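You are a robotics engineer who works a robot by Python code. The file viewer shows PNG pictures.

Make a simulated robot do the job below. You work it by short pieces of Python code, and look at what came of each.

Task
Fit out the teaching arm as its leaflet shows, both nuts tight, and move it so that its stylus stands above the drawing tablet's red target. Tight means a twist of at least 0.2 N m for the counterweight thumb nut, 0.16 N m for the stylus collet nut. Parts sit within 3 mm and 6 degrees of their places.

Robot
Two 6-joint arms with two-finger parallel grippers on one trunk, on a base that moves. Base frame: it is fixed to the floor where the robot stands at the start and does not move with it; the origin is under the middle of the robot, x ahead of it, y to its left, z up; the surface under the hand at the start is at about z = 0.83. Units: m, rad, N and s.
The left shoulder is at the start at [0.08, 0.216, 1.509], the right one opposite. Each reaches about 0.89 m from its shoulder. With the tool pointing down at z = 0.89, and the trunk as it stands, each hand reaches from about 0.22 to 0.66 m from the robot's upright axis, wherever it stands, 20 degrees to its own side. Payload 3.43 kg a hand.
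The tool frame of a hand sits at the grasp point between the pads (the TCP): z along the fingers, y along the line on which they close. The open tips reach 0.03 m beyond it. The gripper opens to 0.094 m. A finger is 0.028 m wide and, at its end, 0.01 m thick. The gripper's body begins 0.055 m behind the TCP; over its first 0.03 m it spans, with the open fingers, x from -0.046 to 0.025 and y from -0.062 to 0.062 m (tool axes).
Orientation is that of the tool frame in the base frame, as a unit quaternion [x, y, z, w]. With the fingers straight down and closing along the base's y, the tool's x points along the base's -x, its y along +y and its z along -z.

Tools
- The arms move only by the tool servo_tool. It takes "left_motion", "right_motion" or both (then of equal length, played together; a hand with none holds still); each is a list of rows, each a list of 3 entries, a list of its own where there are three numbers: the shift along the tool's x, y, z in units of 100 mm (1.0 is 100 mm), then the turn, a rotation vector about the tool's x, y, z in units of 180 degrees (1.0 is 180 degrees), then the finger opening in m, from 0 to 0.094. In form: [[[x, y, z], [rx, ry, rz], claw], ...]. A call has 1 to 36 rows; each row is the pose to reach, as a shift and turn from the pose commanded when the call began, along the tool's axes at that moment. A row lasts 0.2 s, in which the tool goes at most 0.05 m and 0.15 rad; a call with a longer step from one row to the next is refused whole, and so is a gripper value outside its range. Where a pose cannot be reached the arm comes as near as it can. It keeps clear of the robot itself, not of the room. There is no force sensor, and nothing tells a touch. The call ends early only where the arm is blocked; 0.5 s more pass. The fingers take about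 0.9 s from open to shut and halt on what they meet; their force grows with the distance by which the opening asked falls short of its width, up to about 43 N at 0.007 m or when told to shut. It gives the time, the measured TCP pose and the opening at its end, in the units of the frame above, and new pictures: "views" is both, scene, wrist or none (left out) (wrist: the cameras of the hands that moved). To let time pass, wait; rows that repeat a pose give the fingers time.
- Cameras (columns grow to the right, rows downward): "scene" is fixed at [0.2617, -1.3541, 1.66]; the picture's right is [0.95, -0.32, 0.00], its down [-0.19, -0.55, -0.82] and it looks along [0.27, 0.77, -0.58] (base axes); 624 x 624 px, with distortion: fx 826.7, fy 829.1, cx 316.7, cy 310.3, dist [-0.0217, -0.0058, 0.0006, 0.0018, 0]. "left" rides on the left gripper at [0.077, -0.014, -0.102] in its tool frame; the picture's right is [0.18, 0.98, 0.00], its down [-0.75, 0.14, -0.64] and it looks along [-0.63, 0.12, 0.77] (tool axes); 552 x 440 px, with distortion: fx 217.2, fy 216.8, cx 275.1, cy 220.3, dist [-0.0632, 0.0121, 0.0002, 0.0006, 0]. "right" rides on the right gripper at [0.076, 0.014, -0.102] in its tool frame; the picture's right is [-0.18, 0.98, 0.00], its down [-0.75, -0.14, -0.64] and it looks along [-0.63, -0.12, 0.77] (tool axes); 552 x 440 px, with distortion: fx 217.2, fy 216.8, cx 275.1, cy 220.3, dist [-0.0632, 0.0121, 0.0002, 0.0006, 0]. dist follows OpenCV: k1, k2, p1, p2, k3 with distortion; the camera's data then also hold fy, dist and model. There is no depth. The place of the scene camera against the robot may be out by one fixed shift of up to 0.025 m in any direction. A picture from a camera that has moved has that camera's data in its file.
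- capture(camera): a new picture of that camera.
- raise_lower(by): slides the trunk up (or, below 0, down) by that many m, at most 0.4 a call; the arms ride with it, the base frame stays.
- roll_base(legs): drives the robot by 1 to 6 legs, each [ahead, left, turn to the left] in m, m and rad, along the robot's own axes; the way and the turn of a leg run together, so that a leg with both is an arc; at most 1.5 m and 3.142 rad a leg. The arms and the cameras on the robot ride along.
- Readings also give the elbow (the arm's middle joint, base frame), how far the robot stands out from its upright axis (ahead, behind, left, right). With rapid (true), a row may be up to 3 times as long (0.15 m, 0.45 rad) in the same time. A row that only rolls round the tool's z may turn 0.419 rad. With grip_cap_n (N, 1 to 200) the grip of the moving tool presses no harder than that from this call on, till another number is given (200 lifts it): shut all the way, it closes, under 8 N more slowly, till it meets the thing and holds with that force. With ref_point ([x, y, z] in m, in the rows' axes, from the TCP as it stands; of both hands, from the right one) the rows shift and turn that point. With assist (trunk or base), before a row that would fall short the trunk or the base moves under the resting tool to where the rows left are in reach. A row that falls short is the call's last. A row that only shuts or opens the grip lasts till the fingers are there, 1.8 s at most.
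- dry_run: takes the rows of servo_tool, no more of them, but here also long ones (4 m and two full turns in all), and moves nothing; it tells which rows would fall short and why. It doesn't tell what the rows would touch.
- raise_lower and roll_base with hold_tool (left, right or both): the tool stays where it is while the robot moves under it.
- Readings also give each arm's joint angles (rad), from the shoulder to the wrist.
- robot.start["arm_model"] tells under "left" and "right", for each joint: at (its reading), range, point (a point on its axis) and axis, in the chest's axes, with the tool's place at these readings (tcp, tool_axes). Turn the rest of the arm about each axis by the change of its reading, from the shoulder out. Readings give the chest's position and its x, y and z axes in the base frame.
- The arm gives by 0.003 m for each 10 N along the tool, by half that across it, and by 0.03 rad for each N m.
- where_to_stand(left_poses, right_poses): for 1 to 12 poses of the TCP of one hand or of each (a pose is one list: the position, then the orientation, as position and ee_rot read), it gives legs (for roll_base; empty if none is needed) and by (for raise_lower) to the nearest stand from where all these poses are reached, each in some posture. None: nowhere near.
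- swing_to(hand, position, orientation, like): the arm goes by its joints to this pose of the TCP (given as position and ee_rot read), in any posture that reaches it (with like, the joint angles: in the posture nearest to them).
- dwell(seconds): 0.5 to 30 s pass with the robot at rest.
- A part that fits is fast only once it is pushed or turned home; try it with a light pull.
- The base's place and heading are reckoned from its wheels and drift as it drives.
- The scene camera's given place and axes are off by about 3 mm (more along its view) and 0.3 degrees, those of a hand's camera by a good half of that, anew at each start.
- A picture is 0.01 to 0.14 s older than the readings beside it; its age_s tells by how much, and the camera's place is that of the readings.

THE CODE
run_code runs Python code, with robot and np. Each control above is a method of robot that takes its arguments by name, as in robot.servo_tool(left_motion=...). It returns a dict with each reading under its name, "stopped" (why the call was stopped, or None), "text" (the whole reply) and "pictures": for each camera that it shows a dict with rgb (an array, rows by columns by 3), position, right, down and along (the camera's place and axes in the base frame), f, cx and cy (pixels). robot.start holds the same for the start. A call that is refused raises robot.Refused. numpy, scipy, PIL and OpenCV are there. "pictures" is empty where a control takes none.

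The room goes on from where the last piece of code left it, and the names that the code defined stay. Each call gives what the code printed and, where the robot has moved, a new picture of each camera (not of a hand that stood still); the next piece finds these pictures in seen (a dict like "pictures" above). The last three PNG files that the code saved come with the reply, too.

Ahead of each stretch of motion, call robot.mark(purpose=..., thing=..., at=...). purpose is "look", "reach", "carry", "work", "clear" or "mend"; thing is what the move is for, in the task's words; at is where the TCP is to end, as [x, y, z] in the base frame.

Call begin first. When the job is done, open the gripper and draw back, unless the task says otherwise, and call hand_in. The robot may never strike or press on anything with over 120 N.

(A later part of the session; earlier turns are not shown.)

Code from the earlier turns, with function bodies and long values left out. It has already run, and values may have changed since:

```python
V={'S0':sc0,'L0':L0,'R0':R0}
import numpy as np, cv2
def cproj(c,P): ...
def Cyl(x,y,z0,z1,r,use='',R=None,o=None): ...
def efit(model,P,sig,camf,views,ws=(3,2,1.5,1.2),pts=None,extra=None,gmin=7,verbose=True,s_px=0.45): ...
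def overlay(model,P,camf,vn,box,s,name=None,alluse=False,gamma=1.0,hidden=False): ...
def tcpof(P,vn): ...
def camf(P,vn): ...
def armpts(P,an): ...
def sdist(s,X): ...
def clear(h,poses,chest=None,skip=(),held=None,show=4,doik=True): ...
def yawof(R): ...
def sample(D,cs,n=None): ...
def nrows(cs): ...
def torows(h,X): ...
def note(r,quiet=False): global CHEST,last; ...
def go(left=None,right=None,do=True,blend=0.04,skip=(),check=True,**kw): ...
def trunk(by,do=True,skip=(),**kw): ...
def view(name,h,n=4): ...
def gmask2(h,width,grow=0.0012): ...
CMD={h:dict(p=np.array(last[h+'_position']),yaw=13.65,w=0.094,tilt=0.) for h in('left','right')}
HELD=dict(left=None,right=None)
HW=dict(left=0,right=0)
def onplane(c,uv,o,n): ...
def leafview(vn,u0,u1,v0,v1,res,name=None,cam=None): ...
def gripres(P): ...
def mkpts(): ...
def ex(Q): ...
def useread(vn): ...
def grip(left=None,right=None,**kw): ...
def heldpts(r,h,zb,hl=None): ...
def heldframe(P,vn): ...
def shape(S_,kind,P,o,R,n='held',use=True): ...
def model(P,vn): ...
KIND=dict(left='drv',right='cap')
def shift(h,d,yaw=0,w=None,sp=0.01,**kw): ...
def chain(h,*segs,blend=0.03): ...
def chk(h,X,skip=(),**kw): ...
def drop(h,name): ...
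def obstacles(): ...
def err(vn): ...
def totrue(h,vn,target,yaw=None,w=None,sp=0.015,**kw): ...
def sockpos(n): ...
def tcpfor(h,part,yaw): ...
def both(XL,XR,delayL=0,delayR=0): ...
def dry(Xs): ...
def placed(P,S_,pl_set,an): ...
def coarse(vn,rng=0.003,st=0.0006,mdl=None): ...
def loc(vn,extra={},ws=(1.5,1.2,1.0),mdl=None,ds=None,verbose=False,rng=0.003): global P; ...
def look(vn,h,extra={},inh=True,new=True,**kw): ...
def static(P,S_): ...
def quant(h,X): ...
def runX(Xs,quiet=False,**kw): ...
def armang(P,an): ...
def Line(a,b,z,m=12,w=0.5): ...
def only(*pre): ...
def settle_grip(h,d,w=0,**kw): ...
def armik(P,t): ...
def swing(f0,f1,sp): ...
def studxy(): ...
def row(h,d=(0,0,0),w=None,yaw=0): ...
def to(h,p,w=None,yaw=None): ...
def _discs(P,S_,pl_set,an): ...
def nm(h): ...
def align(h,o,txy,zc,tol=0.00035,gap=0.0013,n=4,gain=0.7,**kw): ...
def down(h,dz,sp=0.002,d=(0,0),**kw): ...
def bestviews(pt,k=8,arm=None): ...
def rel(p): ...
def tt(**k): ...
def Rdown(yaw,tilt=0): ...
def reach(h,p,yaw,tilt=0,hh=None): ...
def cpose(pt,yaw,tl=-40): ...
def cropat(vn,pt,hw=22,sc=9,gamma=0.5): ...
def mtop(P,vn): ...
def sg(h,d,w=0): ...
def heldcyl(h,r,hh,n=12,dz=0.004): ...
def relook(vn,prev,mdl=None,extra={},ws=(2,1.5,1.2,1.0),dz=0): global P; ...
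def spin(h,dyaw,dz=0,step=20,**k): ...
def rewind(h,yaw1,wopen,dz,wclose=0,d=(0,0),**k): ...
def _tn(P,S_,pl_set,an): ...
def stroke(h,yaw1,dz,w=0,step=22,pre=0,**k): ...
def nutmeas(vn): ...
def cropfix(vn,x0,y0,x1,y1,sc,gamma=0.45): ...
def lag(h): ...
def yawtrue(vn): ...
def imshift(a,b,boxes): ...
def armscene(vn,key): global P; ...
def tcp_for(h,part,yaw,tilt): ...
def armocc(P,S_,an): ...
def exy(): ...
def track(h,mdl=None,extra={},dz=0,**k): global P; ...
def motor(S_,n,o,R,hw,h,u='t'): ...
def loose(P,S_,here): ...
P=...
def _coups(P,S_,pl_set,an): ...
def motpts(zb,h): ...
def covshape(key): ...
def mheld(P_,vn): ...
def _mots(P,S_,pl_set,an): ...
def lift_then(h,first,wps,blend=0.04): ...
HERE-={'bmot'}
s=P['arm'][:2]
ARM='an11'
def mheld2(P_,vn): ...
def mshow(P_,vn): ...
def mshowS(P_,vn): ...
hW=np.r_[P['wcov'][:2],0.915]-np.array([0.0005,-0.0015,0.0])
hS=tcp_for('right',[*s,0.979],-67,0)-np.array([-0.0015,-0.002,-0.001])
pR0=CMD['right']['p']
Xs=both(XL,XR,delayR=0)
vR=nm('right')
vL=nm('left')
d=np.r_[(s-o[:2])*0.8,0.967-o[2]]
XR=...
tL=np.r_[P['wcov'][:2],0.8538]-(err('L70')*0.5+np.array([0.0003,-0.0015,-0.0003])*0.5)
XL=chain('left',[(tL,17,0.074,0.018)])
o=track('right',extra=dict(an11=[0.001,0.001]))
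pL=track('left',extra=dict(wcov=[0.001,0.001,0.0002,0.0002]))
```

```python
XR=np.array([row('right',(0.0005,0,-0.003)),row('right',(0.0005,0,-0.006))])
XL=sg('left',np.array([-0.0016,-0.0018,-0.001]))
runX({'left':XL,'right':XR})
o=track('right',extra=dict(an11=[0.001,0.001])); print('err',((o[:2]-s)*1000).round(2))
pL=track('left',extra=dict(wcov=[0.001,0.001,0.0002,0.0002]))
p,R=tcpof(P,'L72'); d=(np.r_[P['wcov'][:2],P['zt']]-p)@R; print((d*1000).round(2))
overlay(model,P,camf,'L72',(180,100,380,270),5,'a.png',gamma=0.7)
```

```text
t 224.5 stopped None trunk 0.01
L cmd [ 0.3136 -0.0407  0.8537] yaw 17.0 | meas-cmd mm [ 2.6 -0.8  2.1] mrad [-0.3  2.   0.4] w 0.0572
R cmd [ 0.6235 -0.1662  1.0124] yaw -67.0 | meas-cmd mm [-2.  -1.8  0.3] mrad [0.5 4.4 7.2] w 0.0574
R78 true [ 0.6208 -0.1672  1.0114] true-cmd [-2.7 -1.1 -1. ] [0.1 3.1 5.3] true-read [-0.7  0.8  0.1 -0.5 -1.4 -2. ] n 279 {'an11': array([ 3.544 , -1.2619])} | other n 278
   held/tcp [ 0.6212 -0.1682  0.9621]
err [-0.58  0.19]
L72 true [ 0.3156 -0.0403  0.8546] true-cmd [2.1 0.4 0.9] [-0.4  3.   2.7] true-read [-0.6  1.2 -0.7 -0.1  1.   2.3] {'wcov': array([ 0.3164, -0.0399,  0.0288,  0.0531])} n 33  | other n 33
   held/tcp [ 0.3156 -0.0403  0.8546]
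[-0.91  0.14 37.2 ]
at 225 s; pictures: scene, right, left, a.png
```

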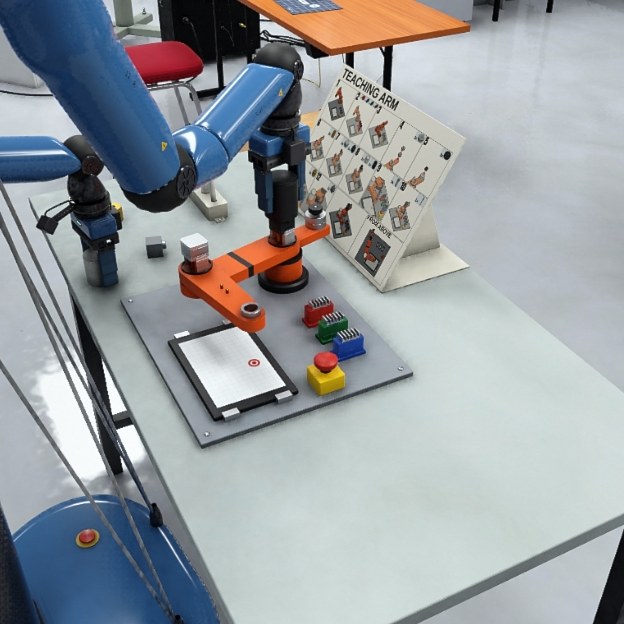

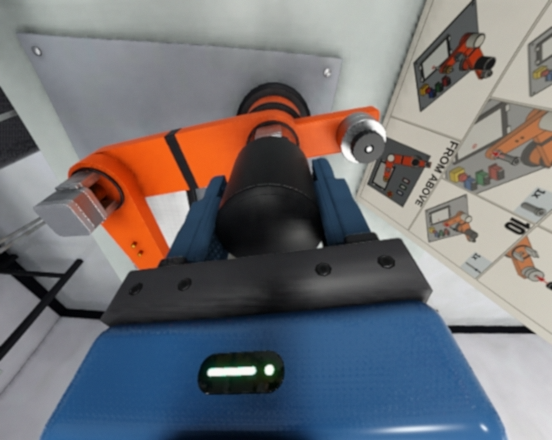

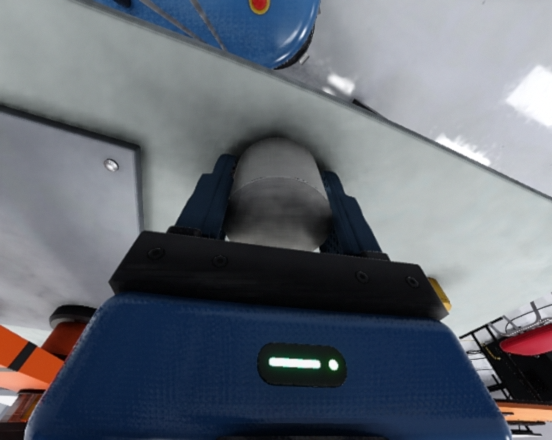

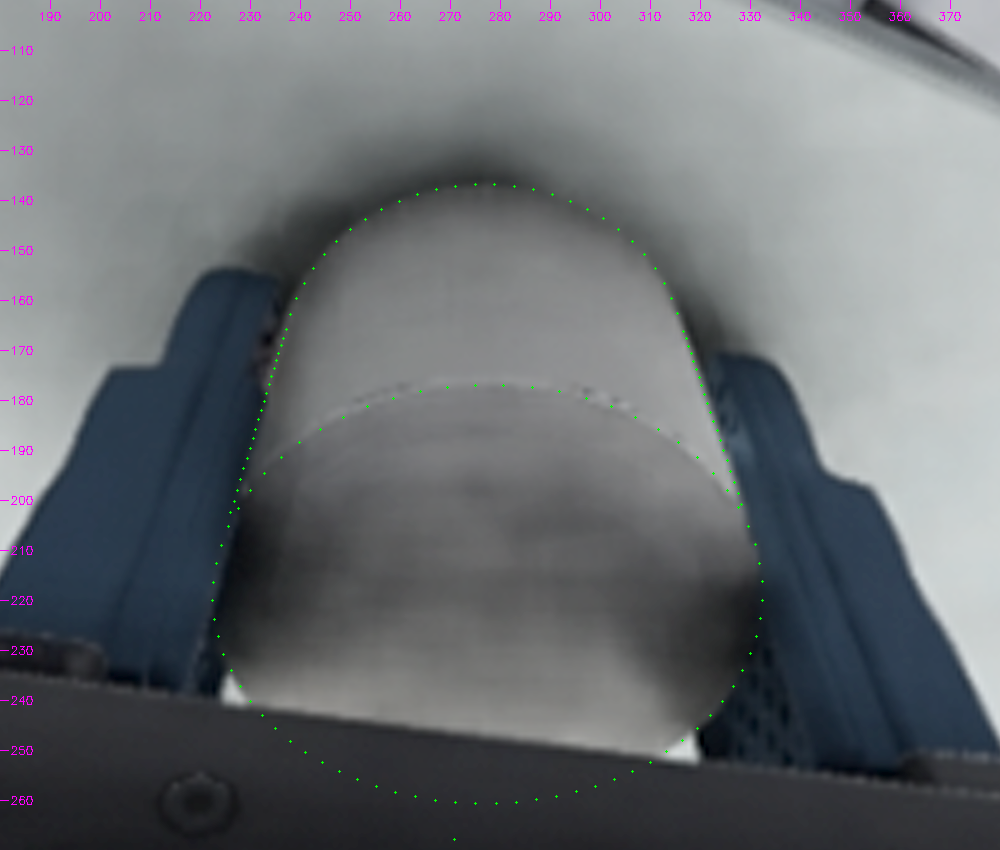

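```python
HERE-={'wcov'}; KIND['left']='wcov'; P['in_left']=np.array([-0.0009,0.0,0.0372,0,0,0]); HW['left']=0.0574; HELD['left']=heldcyl('left',0.0288,0.0531,n=24,dz=0.008)
down('right',0.0305,sp=0.011,d=(0.0004,-0.0001))
o=track('right',extra=dict(an11=[0.001,0.001])); print('err',((o[:2]-s)*1000).round(2))
if o[2]<0.9335:
    down('right',o[2]-0.9135,sp=0.009,d=(s-o[:2])*0.7)
    o=track('right',extra=dict(an11=[0.001,0.001])); print('err',((o[:2]-s)*1000).round(2))
vR=[v for v in V if v[0]=='R'][-1]
overlay(model,P,camf,vR,(180,80,370,260),5,'a.png',gamma=0.6)
```

```text
t 225.5 stopped None trunk 0.01
L cmd [ 0.3136 -0.0407  0.8537] yaw 17.0 | meas-cmd mm [ 2.6 -0.7  2.1] mrad [-0.3  2.   0.4] w 0.0572
R cmd [ 0.6239 -0.1663  0.9819] yaw -67.0 | meas-cmd mm [-1.1 -1.4 -0.8] mrad [0.5 4.4 7.2] w 0.0574
R79 true [ 0.6224 -0.1677  0.9789] true-cmd [-1.5 -1.4 -3. ] [-1.   2.1  5.6] true-read [-0.4  0.  -0.8 -1.5 -2.3 -1.7] {'an11': array([ 3.5442, -1.2617])} n 238  | other n 216
   held/tcp [ 0.6229 -0.1688  0.9296]
err [ 1.09 -0.33]
t 226.4 stopped None trunk 0.01
L cmd [ 0.3136 -0.0407  0.8537] yaw 17.0 | meas-cmd mm [ 2.6 -0.7  2.1] mrad [-0.3  2.   0.4] w 0.0572
R cmd [ 0.6231 -0.166   0.9658] yaw -67.0 | meas-cmd mm [-3.1 -2.6 -1.7] mrad [0.5 4.4 7.2] w 0.0574
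R80 true [ 0.6203 -0.1676  0.9628] true-cmd [-2.8 -1.6 -3. ] [0.6 2.  6.9] true-read [ 0.3  1.   0.1  0.  -2.4 -0.3] {'an11': array([ 3.5443, -1.2617])} n 200  | other n 198
   held/tcp [ 0.6209 -0.1686  0.9135]
err [-0.93 -0.18]
at 226 s; pictures: scene, right, a.png
```

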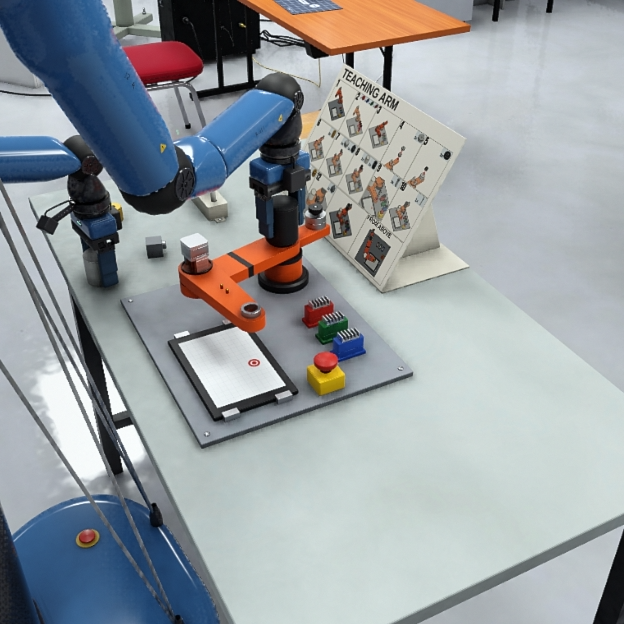

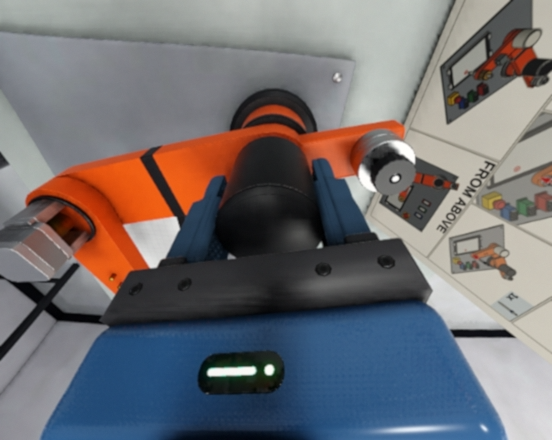

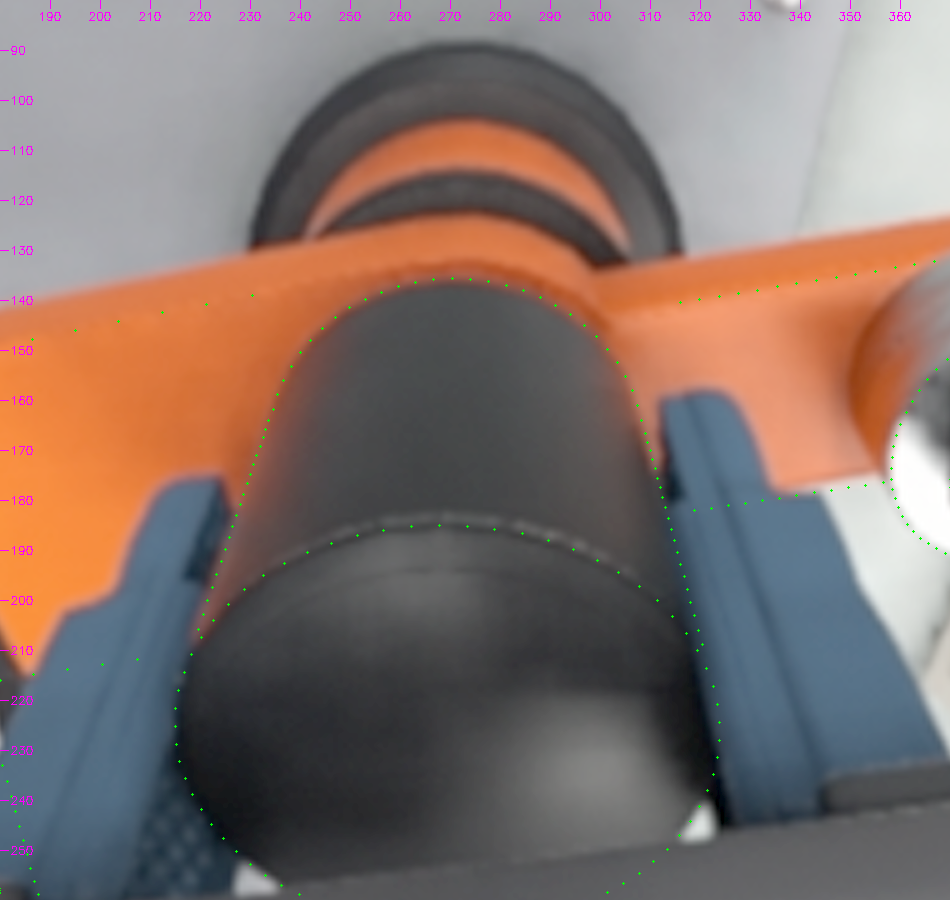

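```python
robot.mark(purpose='work',thing='black shoulder motor cover',at=(CMD['right']['p']-[0,0,0.005]).tolist())
runX({'right':np.array([row('right',(0.0007,0.0001,-0.0015)),row('right',(0.0007,0.0001,-0.0045)),row('right',(0.0007,0.0001,-0.0065))])})
o=track('right',extra=dict(an11=[0.001,0.001]),dz=0.002); print('err',((o[:2]-s)*1000).round(2))
```

```text
t 227.2 stopped None trunk 0.01
L cmd [ 0.3136 -0.0407  0.8537] yaw 17.0 | meas-cmd mm [ 2.4 -0.8  2.1] mrad [-0.3  2.   0.4] w 0.0572
R cmd [ 0.6238 -0.1659  0.9593] yaw -67.0 | meas-cmd mm [-1.2 -1.1  1.2] mrad [-1.1  5.5  4.5] w 0.0574
R81 true [ 0.6221 -0.1668  0.9581] true-cmd [-1.7 -0.9 -1.2] [-1.5  4.3  5.3] true-read [-0.5  0.2 -1.  -0.4 -1.3  0.9] {'an11': array([ 3.5441, -1.2617])} n 188  | other n 184
   held/tcp [ 0.6225 -0.1679  0.9088]
err [0.72 0.54]
at 227 s; pictures: scene, right
```

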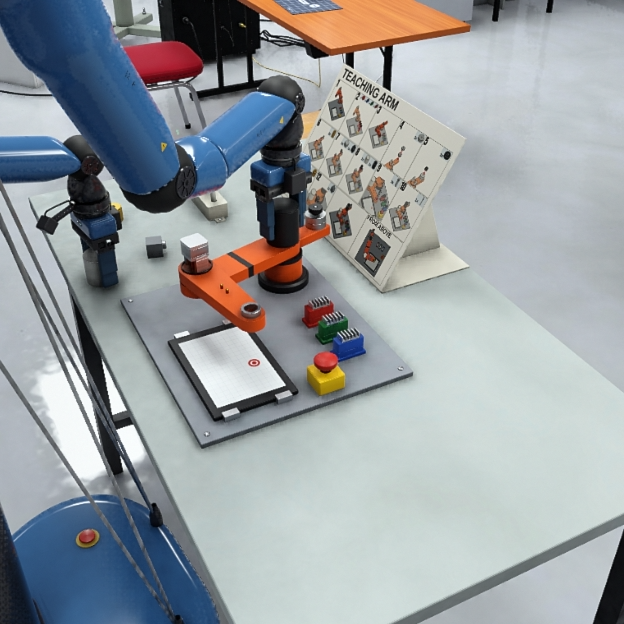

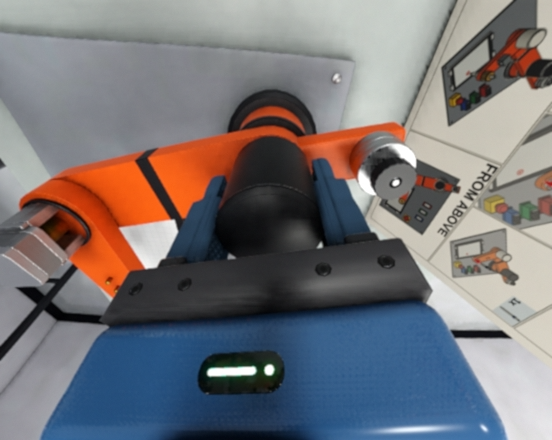

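```python
down('right',0.005,sp=0.0025,d=(-0.0003,-0.0003))
o=track('right',extra=dict(an11=[0.001,0.001]),dz=0.004); print('err',((o[:2]-s)*1000).round(2))
view('S21','scene',12); V['S21']['held']=None
def mshowS(P_,vn):
    S_=model(P_,vn); shape(S_,'bcov',P_,*heldframe(P_,'R82')); return S_
overlay(mshowS,P,camf,'S21',(250,195,315,260),13,'a.png',gamma=0.7)
```

```text
t 227.8 stopped None trunk 0.01
L cmd [ 0.3136 -0.0407  0.8537] yaw 17.0 | meas-cmd mm [ 0.1 -2.1  1.8] mrad [2.  0.3 0.4] w 0.0572
R cmd [ 0.6235 -0.1662  0.9543] yaw -67.0 | meas-cmd mm [-2.7 -3.4  5.4] mrad [2.8 0.6 4.5] w 0.0574
R82 true [ 0.621  -0.1674  0.9578] true-cmd [-2.5 -1.2  3.5] [ 2.2 -0.5  5.6] true-read [ 0.2  2.2 -0.5 -0.6 -1.1  1.1] {'an11': array([ 3.5438, -1.2617])} n 196  | other n 196
   held/tcp [ 0.6216 -0.1683  0.9085]
err [-0.18  0.09]
at 228 s; pictures: scene, a.png
```

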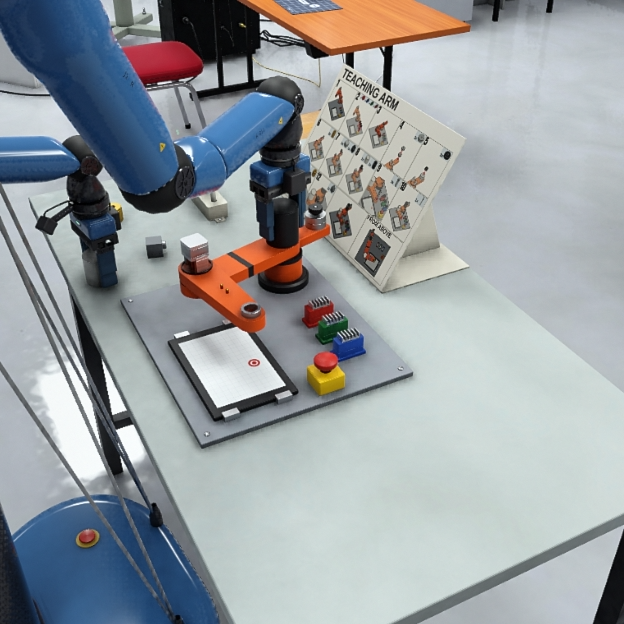

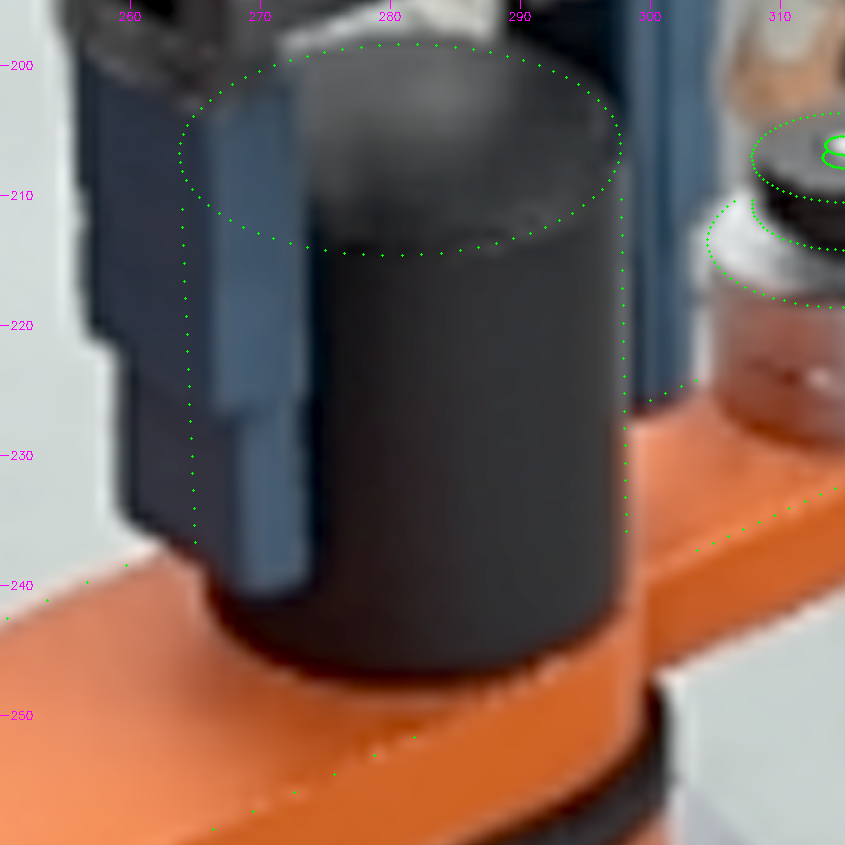

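```python
def mcov(P_,vn):
    S_=model(P_,vn)
    for k in S_: S_[k]=dict(S_[k],use='')
    S_['c']=Cyl(*s,P_['arm'][4]+P_['zv'][1],P_['arm'][4]+P_['zv'][1]+P_['bcov'][3],P_['bcov'][2],'t'); 
    for k in list(S_):
        if k.startswith(('pmS','clipS','lipS','boS','biS','pcS')): del S_[k]
    return S_
Q=efit(mcov,P,{'zv':0.003},camf,['S21'],ws=(2,1.5,1.2))
# the same fit on the table, as a check of the method
def mcov0(P_,vn): return {'c':Cyl(0.5655,-0.6855,P_['zt']+P_['zv'][1],P_['zt']+P_['zv'][1]+P_['bcov'][3],P_['bcov'][2],'t')}
Q=efit(mcov0,P,{'zv':0.003},camf,['S12'],ws=(2,1.5,1.2))
Q=efit(only('ptn'),P,{'ztn':0.003},camf,['S21'],ws=(2,1.5,1.2))
c=camf(P,'S21'); g=V['S21']['rgb'].astype(float)
for r_,z_ in((0.0288,0.9087),(0.0288,0.9107),(0.030,0.9087)):
    dirn=(c['position'][:2]-s)/np.linalg.norm(c['position'][:2]-s); print(r_,z_,cproj(c,np.array([np.r_[s+r_*dirn,z_]])).round(2))
print(g[242:254,280:283].mean(1).round(0))
c=camf(P,'S12'); g=V['S12']['rgb'].astype(float); b=np.array([0.5655,-0.6855]); dirn=(c['position'][:2]-b)/np.linalg.norm(c['position'][:2]-b); uv=cproj(c,np.array([np.r_[b+0.0288*dirn,P['zt']]]))[0]; print(uv); print(g[int(uv[1])-4:int(uv[1])+5,int(uv[0])].round(0))
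```

```text
{'S21': (25, 0.21)}
  zv [0.     0.0018] +- [3.   0.26]
{'S12': (34, 0.41)}
  zv [0.    0.001] +- [3.  0.2]
{'S21': (66, 0.27)}
  ztn 0.9336 +- [0.15]
0.0288 0.9087 [[282.02 248.52]]
0.0288 0.9107 [[282.   247.52]]
0.03 0.9087 [[282.03 248.89]]
[[ 19.  11.  11.]
 [ 18.  10.  10.]
 [ 18.  10.  10.]
 [ 18.  10.   9.]
 [ 19.   7.   6.]
 [ 24.   0.   0.]
 [ 65.  15.   1.]
 [126.  49.  24.]
 [137.  43.  11.]
 [143.  39.   2.]
 [178.  65.  23.]
 [189.  70.  23.]]
[358.7109 515.7546]
[[ 14.  16.  17.]
 [ 13.  15.  15.]
 [ 13.  15.  15.]
 [  6.   9.   9.]
 [ 23.  28.  27.]
 [118. 125. 124.]
 [129. 138. 136.]
 [127. 137. 135.]
 [131. 141. 139.]]
at 228 s; pictures: none, as the robot has not moved
```

```python
robot.mark(purpose='clear',thing='black shoulder motor cover',at=[0.76,-0.78,1.0])
runX({'right':sg('right',np.array([0,0,0.0052]),0.076)}); drop('right','covS')
XR=lift_then('right',[(0.0003,0,0.015),(0.0006,0,0.04),(0.001,-0.002,0.06)],[([0.68,-0.30,1.025],-67,0.076,0.046),([0.76,-0.78,1.0],-55,0.076,0.046)])
s,e,t,d1,d2=armpts(P,P[ARM])
hE=tcp_for('left',[*e,0.9855],17.5,0)-np.array([0.0008,-0.002,-0.0005]); pL0=CMD['left']['p']
XL=chain('left',[(pL0+[0.002,-0.003,0.05],17,0,0.025),([0.37,-0.12,1.0],17,0,0.04),(hE+[-0.03,0.04,0.002],17.5,0,0.04),(hE,17.5,0,0.02)],blend=0.03)
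print(hE)
Xs=both(XL,XR,delayL=6); dry(Xs); print(len(XL),len(XR))
```

```text
t 228.7 stopped None trunk 0.01
L cmd [ 0.3136 -0.0407  0.8537] yaw 17.0 | meas-cmd mm [ 0.6 -0.2  1.4] mrad [-0.3  2.   0.4] w 0.0572
R cmd [ 0.6235 -0.1662  0.9595] yaw -67.0 | meas-cmd mm [-0.7 -0.8  1.1] mrad [2.8 0.6 4.5] w 0.0764
[ 0.4545 -0.2372  1.0232]
left clear(mm): [('held', 'table', np.float64(-0.9), 0), ('finger', 'table', np.float64(6.3), 0), ('held', 'pmE', np.float64(6.4), 16), ('finger', 'pmE', np.float64(13.7), 14)]
right clear(mm): [('finger', 'pcovS', np.float64(6.2), 1), ('finger', 'ptn', np.float64(14.6), 0), ('finger', 'disc2', np.float64(14.9), 0), ('finger', 'ptnh', np.float64(24.3), 0)]
rows 19 apart 0.335
every row is in reach
12 19
at 229 s; pictures: scene, right
```

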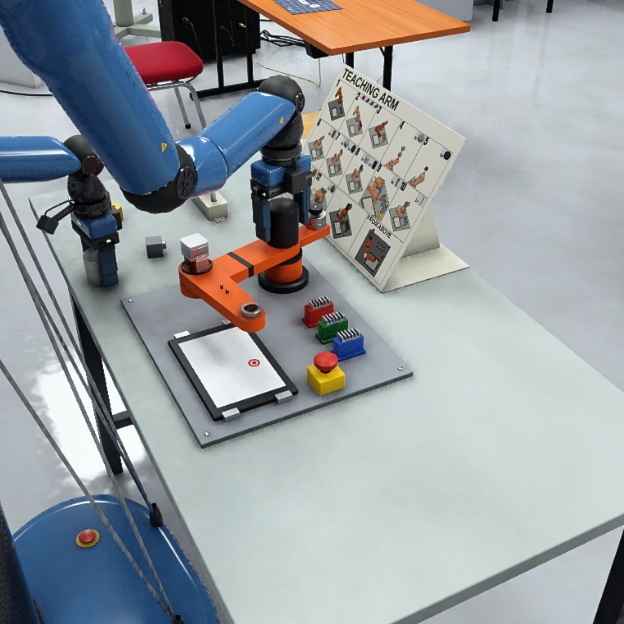

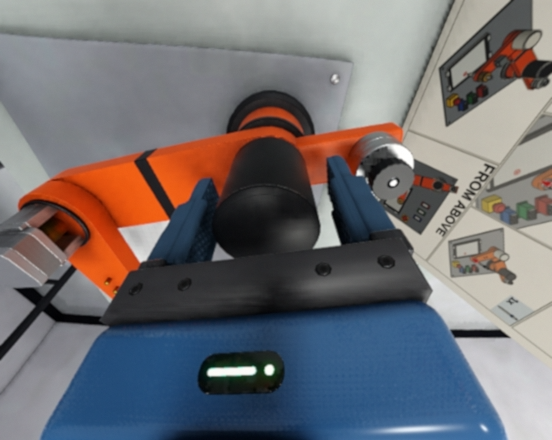

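```python
robot.mark(purpose='carry',thing='white elbow motor cover',at=hE.tolist())
runX(Xs)
P['an12']=P['an11'].copy(); ARM='an12'
vL=nm('left'); o=look(vL,'left',extra=dict(an12=[0.002,0.002]),ws=(2.5,2,1.5,1.2,1.0)); print('err',((o[:2]-exy())*1000).round(2))
overlay(model,P,camf,vL,(190,80,370,260),5,'a.png',gamma=0.7)
overlay(model,P,camf,vL,(0,0,552,300),2,'b.png')
```

```text
t 233.1 stopped None trunk 0.01
L cmd [ 0.4545 -0.2372  1.0232] yaw 17.5 | meas-cmd mm [-1.1 -3.8 -2.2] mrad [-2.6  3.7  1.8] w 0.0572
R cmd [ 0.76 -0.78  1.  ] yaw -55.0 | meas-cmd mm [-0.7 -2.1 -1.1] mrad [-1.8  0.9 -2.2] w 0.0764
L73 true [ 0.4531 -0.2396  1.021 ] true-cmd [-1.4 -2.4 -2.2] [-2.8  1.3  0. ] true-read [-0.3  1.4  0.5 -0.3 -2.3 -1.8] {'an12': array([ 3.5462, -1.2621]), 'in_left': array([-0.0009, -0.0001,  0.0372,  0.    ,  0.    ,  0.    ])} n 611
  held part at [ 0.4539 -0.2395  0.9838] yaw 17.5
err [-2.43 -0.22]
at 233 s; pictures: scene, right, left, a.png, b.png
```

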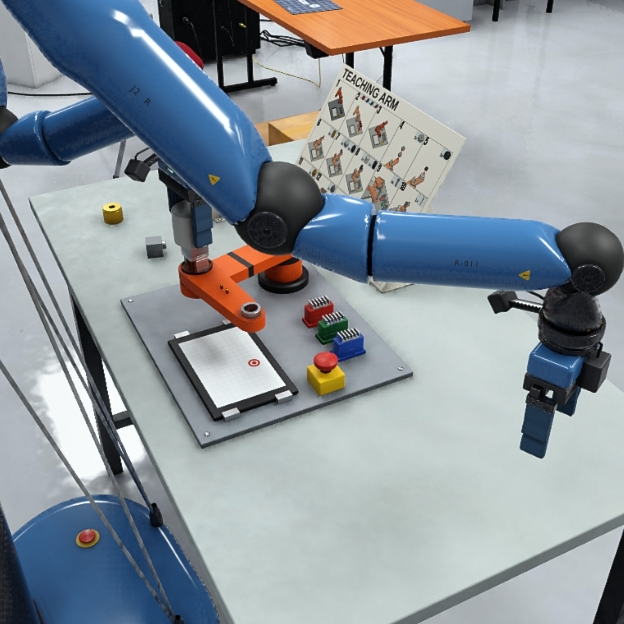

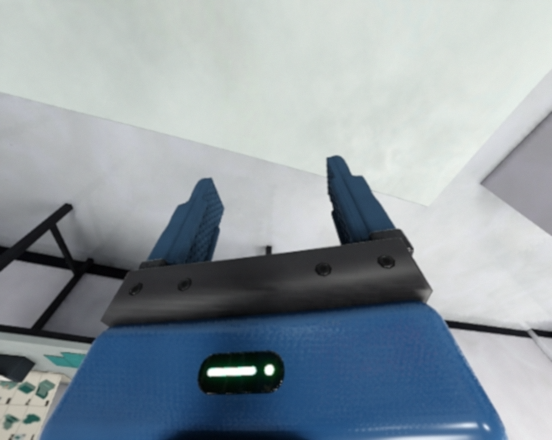

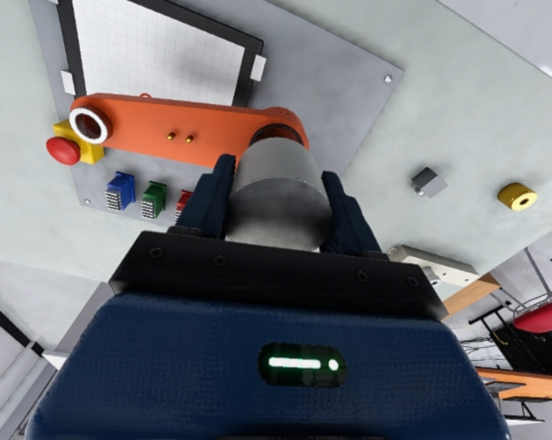

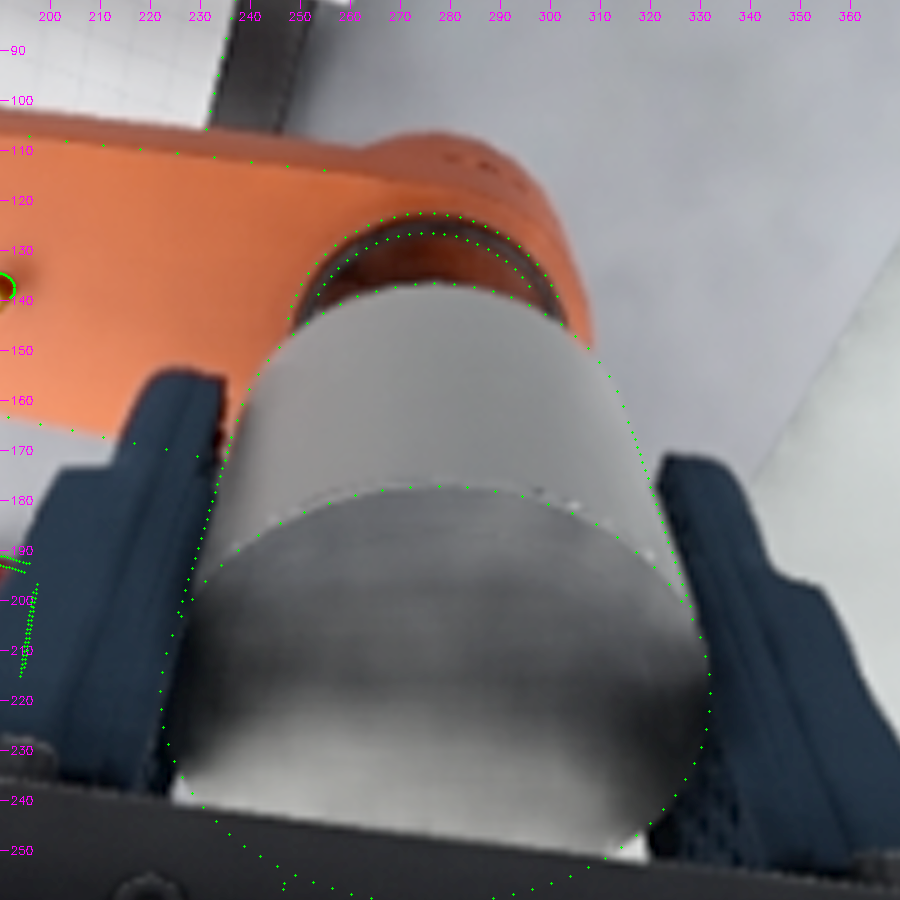

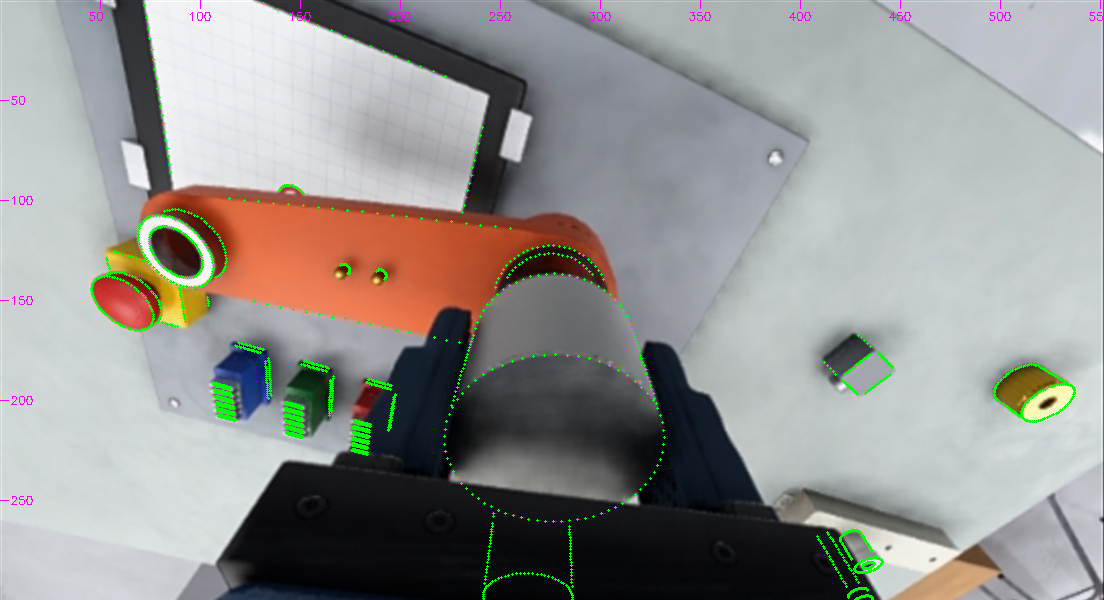

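```python
d=np.r_[(exy()-o[:2])*0.6,-0.003]
runX({'left':np.array([row('left',d*[1,1,0.4]),row('left',d)])})
o=track('left',extra=dict(an12=[0.001,0.001])); e_=exy()-o[:2]; print('err',(-e_*1000).round(2))
if np.linalg.norm(e_)<0.0013:
    d=np.r_[e_*0.7,0.974-o[2]]
    runX({'left':np.array([row('left',d*[1,1,0.3]),row('left',d*[1,1,0.65]),row('left',d)])})
    o=track('left',extra=dict(an12=[0.001,0.001])); print('err',((o[:2]-exy())*1000).round(2))
```

```text
t 234.0 stopped None trunk 0.01
L cmd [ 0.4559 -0.237   1.0202] yaw 17.5 | meas-cmd mm [ 0.8 -3.3 -1.2] mrad [-2.6  3.7  1.8] w 0.0572
R cmd [ 0.76 -0.78  1.  ] yaw -55.0 | meas-cmd mm [-0.4 -2.1 -1.4] mrad [-1.8  0.9 -2.2] w 0.0764
L74 true [ 0.4559 -0.2399  1.0187] true-cmd [-0.  -2.9 -1.5] [-2.5  1.2 -0. ] true-read [-0.8  0.4  0.2  0.1 -2.5 -1.9] {'an12': array([ 3.5461, -1.262 ])} n 611  | other n 610
   held/tcp [ 0.4567 -0.2398  0.9815]
err [ 0.4  -0.49]
t 235.0 stopped None trunk 0.01
L cmd [ 0.4557 -0.2367  1.0127] yaw 17.5 | meas-cmd mm [ 0.7 -3.2  1. ] mrad [-2.6  3.7  1.8] w 0.0572
R cmd [ 0.76 -0.78  1.  ] yaw -55.0 | meas-cmd mm [-0.4 -2.2 -1.4] mrad [-1.8  0.9 -2.2] w 0.0764
L75 true [ 0.4555 -0.2385  1.0126] true-cmd [-0.1 -1.8 -0.1] [-1.8  1.7  0.1] true-read [-0.9  1.4 -0.6  0.8 -2.  -1.7] n 607 {'an12': array([ 3.5466, -1.2621])} | other n 605
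   held/tcp [ 0.4563 -0.2383  0.9754]
err [-0.01  1.02]
at 235 s; pictures: scene, left
```

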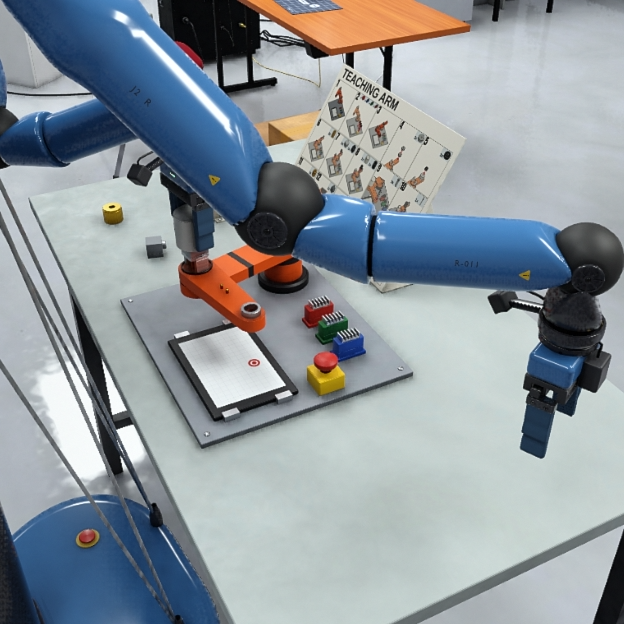

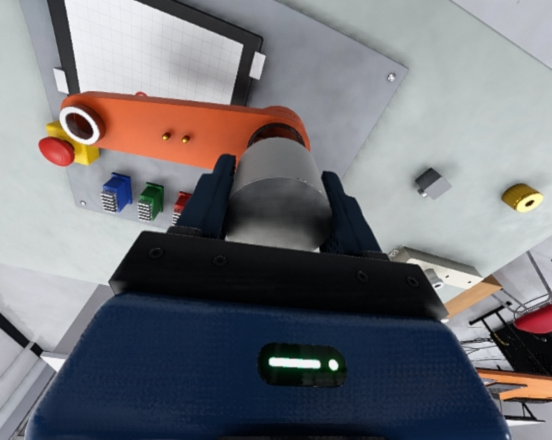

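```python
down('left',0.02,sp=0.008,d=(0,-0.0004))
o=track('left',extra=dict(an12=[0.001,0.001])); print('err',((o[:2]-exy())*1000).round(2))
if o[2]<0.9575:
    down('left',o[2]-0.936,sp=0.009,d=(exy()-o[:2])*0.5)
    o=track('left',extra=dict(an12=[0.001,0.001])); print('err',((o[:2]-exy())*1000).round(2))
```

```text
t 235.9 stopped None trunk 0.01
L cmd [ 0.4557 -0.2371  0.9927] yaw 17.5 | meas-cmd mm [ 1.  -3.6  2.7] mrad [-2.6  3.7  1.8] w 0.0572
R cmd [ 0.76 -0.78  1.  ] yaw -55.0 | meas-cmd mm [-0.4 -2.1 -1.3] mrad [-1.8  0.9 -2.2] w 0.0764
L76 true [ 0.4563 -0.2399  0.9942] true-cmd [ 0.7 -2.8  1.5] [-2.7  2.  -0.2] true-read [-0.4  0.8 -0.7 -0.1 -1.7 -2. ] {'an12': array([ 3.5468, -1.2618])} n 574  | other n 570
   held/tcp [ 0.4571 -0.2398  0.957 ]
err [ 0.74 -0.37]
t 236.9 stopped None trunk 0.01
L cmd [ 0.4553 -0.2369  0.9717] yaw 17.5 | meas-cmd mm [-0.5 -2.7  1.2] mrad [-2.6  3.7  1.8] w 0.0572
R cmd [ 0.76 -0.78  1.  ] yaw -55.0 | meas-cmd mm [-0.5 -2.1 -1.3] mrad [-1.8  0.9 -2.2] w 0.0764
L77 true [ 0.4553 -0.2386  0.9724] true-cmd [-0.  -1.7  0.6] [-2.3  2.7  0. ] true-read [ 0.5  1.  -0.   0.2 -0.9 -1.8] {'an12': array([ 3.5465, -1.2613])} n 488  | other n 488
   held/tcp [ 0.456  -0.2385  0.9352]
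err [-0.34  0.87]
at 237 s; pictures: scene, left
```

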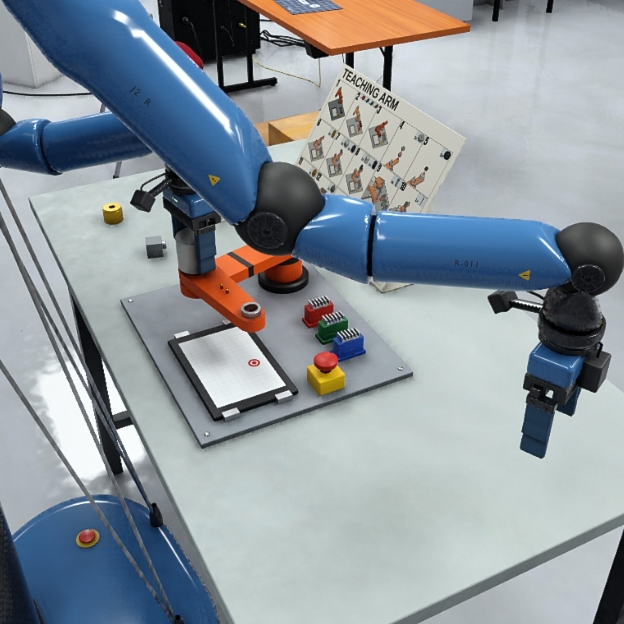

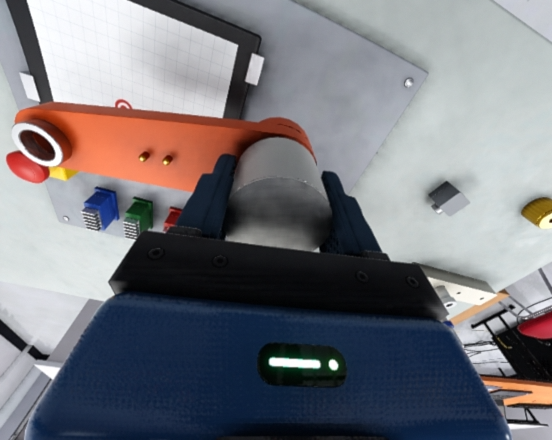

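```python
robot.mark(purpose='work',thing='white elbow motor cover',at=(CMD['left']['p']-[0,0,0.004]).tolist())
runX({'left':np.array([row('left',(0.0002,-0.0005,-0.001)),row('left',(0.0002,-0.0005,-0.004)),row('left',(0.0002,-0.0005,-0.0065))])})
o=track('left',extra=dict(an12=[0.001,0.001]),dz=0.002); print('err',((o[:2]-exy())*1000).round(2))
if o[2]<0.9325:
    down('left',0.004,sp=0.002)
    o=track('left',extra=dict(an12=[0.001,0.001]),dz=0.004); print('err',((o[:2]-exy())*1000).round(2))
```

```text
t 237.7 stopped None trunk 0.01
L cmd [ 0.4555 -0.2374  0.9652] yaw 17.5 | meas-cmd mm [ 0.  -2.2  4.4] mrad [1.7 2.3 1.8] w 0.0572
R cmd [ 0.76 -0.78  1.  ] yaw -55.0 | meas-cmd mm [-1.1 -2.  -0.9] mrad [-1.8  0.9 -2.2] w 0.0764
L78 true [ 0.4553 -0.2386  0.9682] true-cmd [-0.2 -1.2  2.9] [0.6 0.6 0.2] true-read [-0.2  1.  -0.9 -1.1 -1.7 -1.7] {'an12': array([ 3.5468, -1.2608])} n 460  | other n 460
   held/tcp [ 0.4561 -0.2384  0.931 ]
err [-0.22  0.99]
t 238.3 stopped None trunk 0.01
L cmd [ 0.4555 -0.2374  0.9612] yaw 17.5 | meas-cmd mm [ 0.4 -2.1  7.7] mrad [0.  0.  5.8] w 0.0572
R cmd [ 0.76 -0.78  1.  ] yaw -55.0 | meas-cmd mm [-2.2 -2.4  0.2] mrad [-2.7 -0.9 -2.2] w 0.0764
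L79 true [ 0.4553 -0.2394  0.968 ] true-cmd [-0.2 -2.   6.8] [ 0.7 -2.1  3.1] true-read [-0.6  0.1 -0.4  0.7 -2.1 -2.7] {'an12': array([ 3.5495, -1.2588])} n 456  | other n 456
   held/tcp [ 0.4562 -0.2392  0.9308]
err [-0.37  0.67]
at 238 s; pictures: scene, left
```

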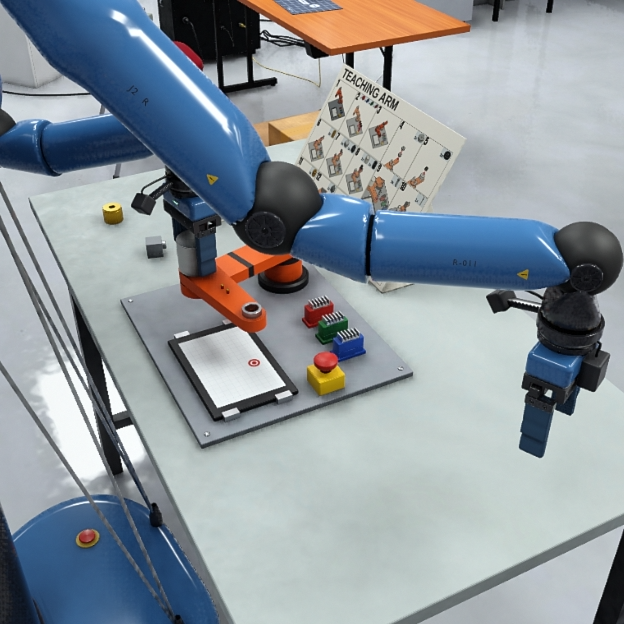

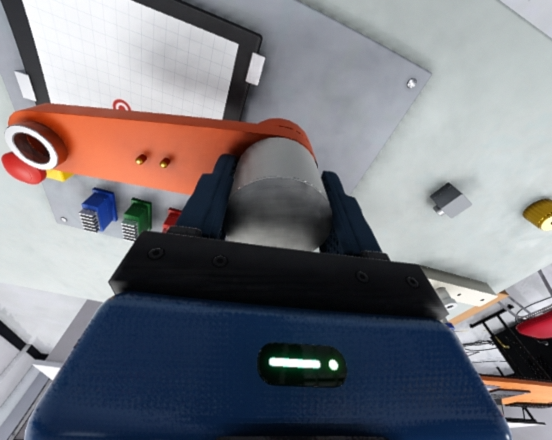

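```python
robot.mark(purpose='clear',thing='white elbow motor cover',at=(CMD['left']['p']+[0,0,0.06]).tolist())
runX({'left':sg('left',np.array([0.0002,0.0004,0.0058]),0.076)}); drop('left','covE')
p=track('left',extra=dict(an12=[0.003,0.003],zv=[0.002,1e-5]),dz=-0.006)
def mcol(P_,vn):
    S_=model(P_,vn)
    for k in S_: S_[k]=dict(S_[k],use=S_[k]['use'] if k.startswith('collet') else '')
    S_['collet']['use']='tb'; return S_
P=efit(mcol,P,{'cold':0.001,'col':0.001},camf,['L4','L49','L50','L52','L60','L61','L63','R46'],ws=(2,1.5,1.2))
overlay(mcol,P,camf,'L63',(30,110,130,195),9,'a.png',gamma=0.9)
for y in(98.5,112,125): clear('left',[(np.r_[P['col'],0.9075],Rdown(y),0.038)],skip=('collet',))
```

```text
t 239.2 stopped None trunk 0.01
L cmd [ 0.4557 -0.237   0.967 ] yaw 17.5 | meas-cmd mm [ 1.1 -3.5  1.6] mrad [-0.3  2.   5.8] w 0.0761
R cmd [ 0.76 -0.78  1.  ] yaw -55.0 | meas-cmd mm [-0.8 -1.9 -1.7] mrad [-1.8  0.9 -2.2] w 0.0764
L80 true [ 0.4561 -0.2403  0.9666] true-cmd [ 0.4 -3.3 -0.4] [ 2.  -0.5  3.7] true-read [-0.7  0.2 -1.5  2.3 -2.4 -2.1] {'an12': array([ 3.5517, -1.2569]), 'zv': array([-0.0003,  0.    ])} n 438  | other n 438
   held/tcp [ 0.4561 -0.2403  0.9666]
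{'L4': (102, 0.28), 'L49': (87, 0.2), 'L50': (64, 0.18), 'L52': (94, 0.2), 'L60': (98, 0.17), 'L61': (101, 0.15), 'L63': (100, 0.14), 'R46': (95, 0.37)}
  cold [0.0127 0.8833 0.0099 0.0104 0.0059] +- [0.02 0.04 0.09 0.05 0.03]
  col [0.5598 0.1722] +- [0.03 0.03]
left clear(mm): [('body', 'stylust', np.float64(15.1), 0), ('finger', 'stylusc', np.float64(24.8), 0), ('finger', 'stylust', np.float64(27.5), 0), ('finger', 'stylus', np.float64(28.0), 0)]
left clear(mm): [('body', 'stylust', np.float64(12.7), 0), ('finger', 'stylusc', np.float64(19.3), 0), ('finger', 'stylust', np.float64(22.1), 0), ('finger', 'stylus', np.float64(22.5), 0)]
left clear(mm): [('body', 'stylust', np.float64(8.5), 0), ('finger', 'stylusc', np.float64(14.6), 0), ('finger', 'stylust', np.float64(17.3), 0), ('finger', 'stylus', np.float64(17.8), 0)]
at 239 s; pictures: scene, left, a.png
```

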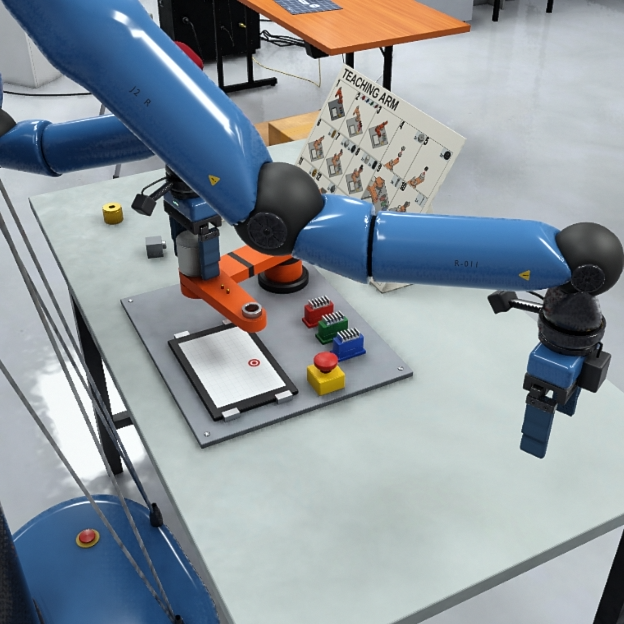

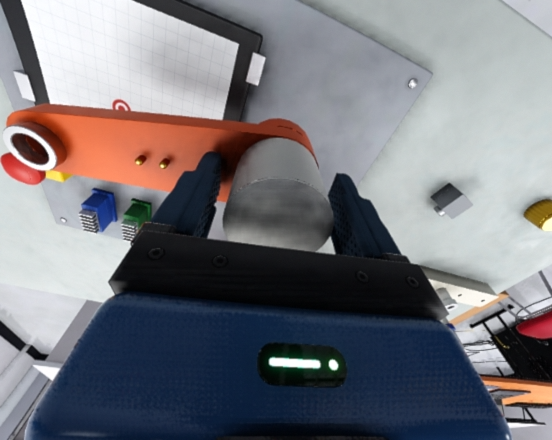

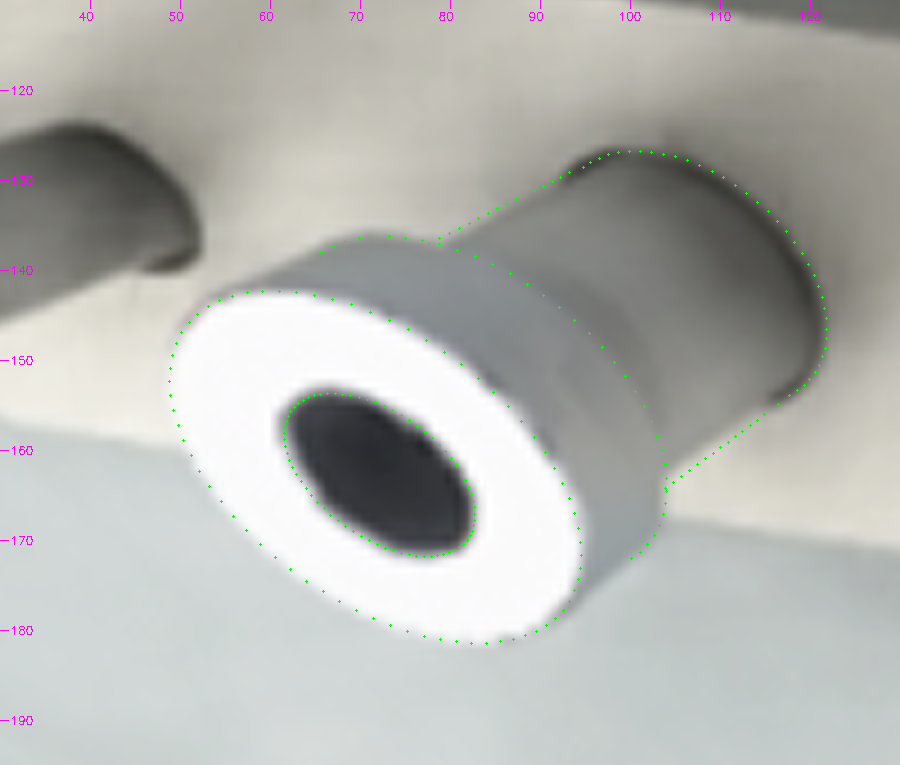

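```python
P['zv']=np.zeros(2); P['cold'][3]=0.0101
hC=np.r_[P['col'],0.93]-np.array([0.0003,-0.001,0.0])
X=lift_then('left',[(0,0,0.014),(0,0.0003,0.038),(0,0.001,0.055)],[([0.46,-0.15,1.02],30,0.07,0.045),([0.48,0.10,0.99],90,0.045,0.045),(hC+[-0.02,0.005,0.035],108,0.038,0.04),(hC,108,0.038,0.02)])
chk('left',X); dry({'left':X}); print(len(X))
robot.mark(purpose='reach',thing='stylus collet',at=np.r_[P['col'],0.9058].tolist())
runX({'left':X})
vL=nm('left'); pL=look(vL,'left',ws=(2.5,2,1.5,1.2,1.0))
overlay(model,P,camf,vL,(0,0,552,300),2,'a.png')
```

```text
left clear(mm): [('finger', 'pcovE', np.float64(5.6), 1), ('finger', 'stylust', np.float64(9.6), 14), ('finger', 'lipE-1', np.float64(13.8), 0), ('finger', 'clipE-1', np.float64(16.1), 0)]
every row is in reach
19
t 243.4 stopped None trunk 0.01
L cmd [0.5595 0.1732 0.93  ] yaw 108.0 | meas-cmd mm [ 1.3 -3.2  0.6] mrad [0.  0.  1.3] w 0.0384
R cmd [ 0.76 -0.78  1.  ] yaw -55.0 | meas-cmd mm [-0.9 -1.5 -1.8] mrad [-1.8  0.9 -2.2] w 0.0764
L81 true [0.5619 0.1691 0.9298] true-cmd [ 2.4 -4.1 -0.2] [-2.3  0.4  0.3] true-read [ 1.1 -0.9 -0.3 -2.3  0.4 -0.9] {} n 235
at 243 s; pictures: scene, left, a.png
```

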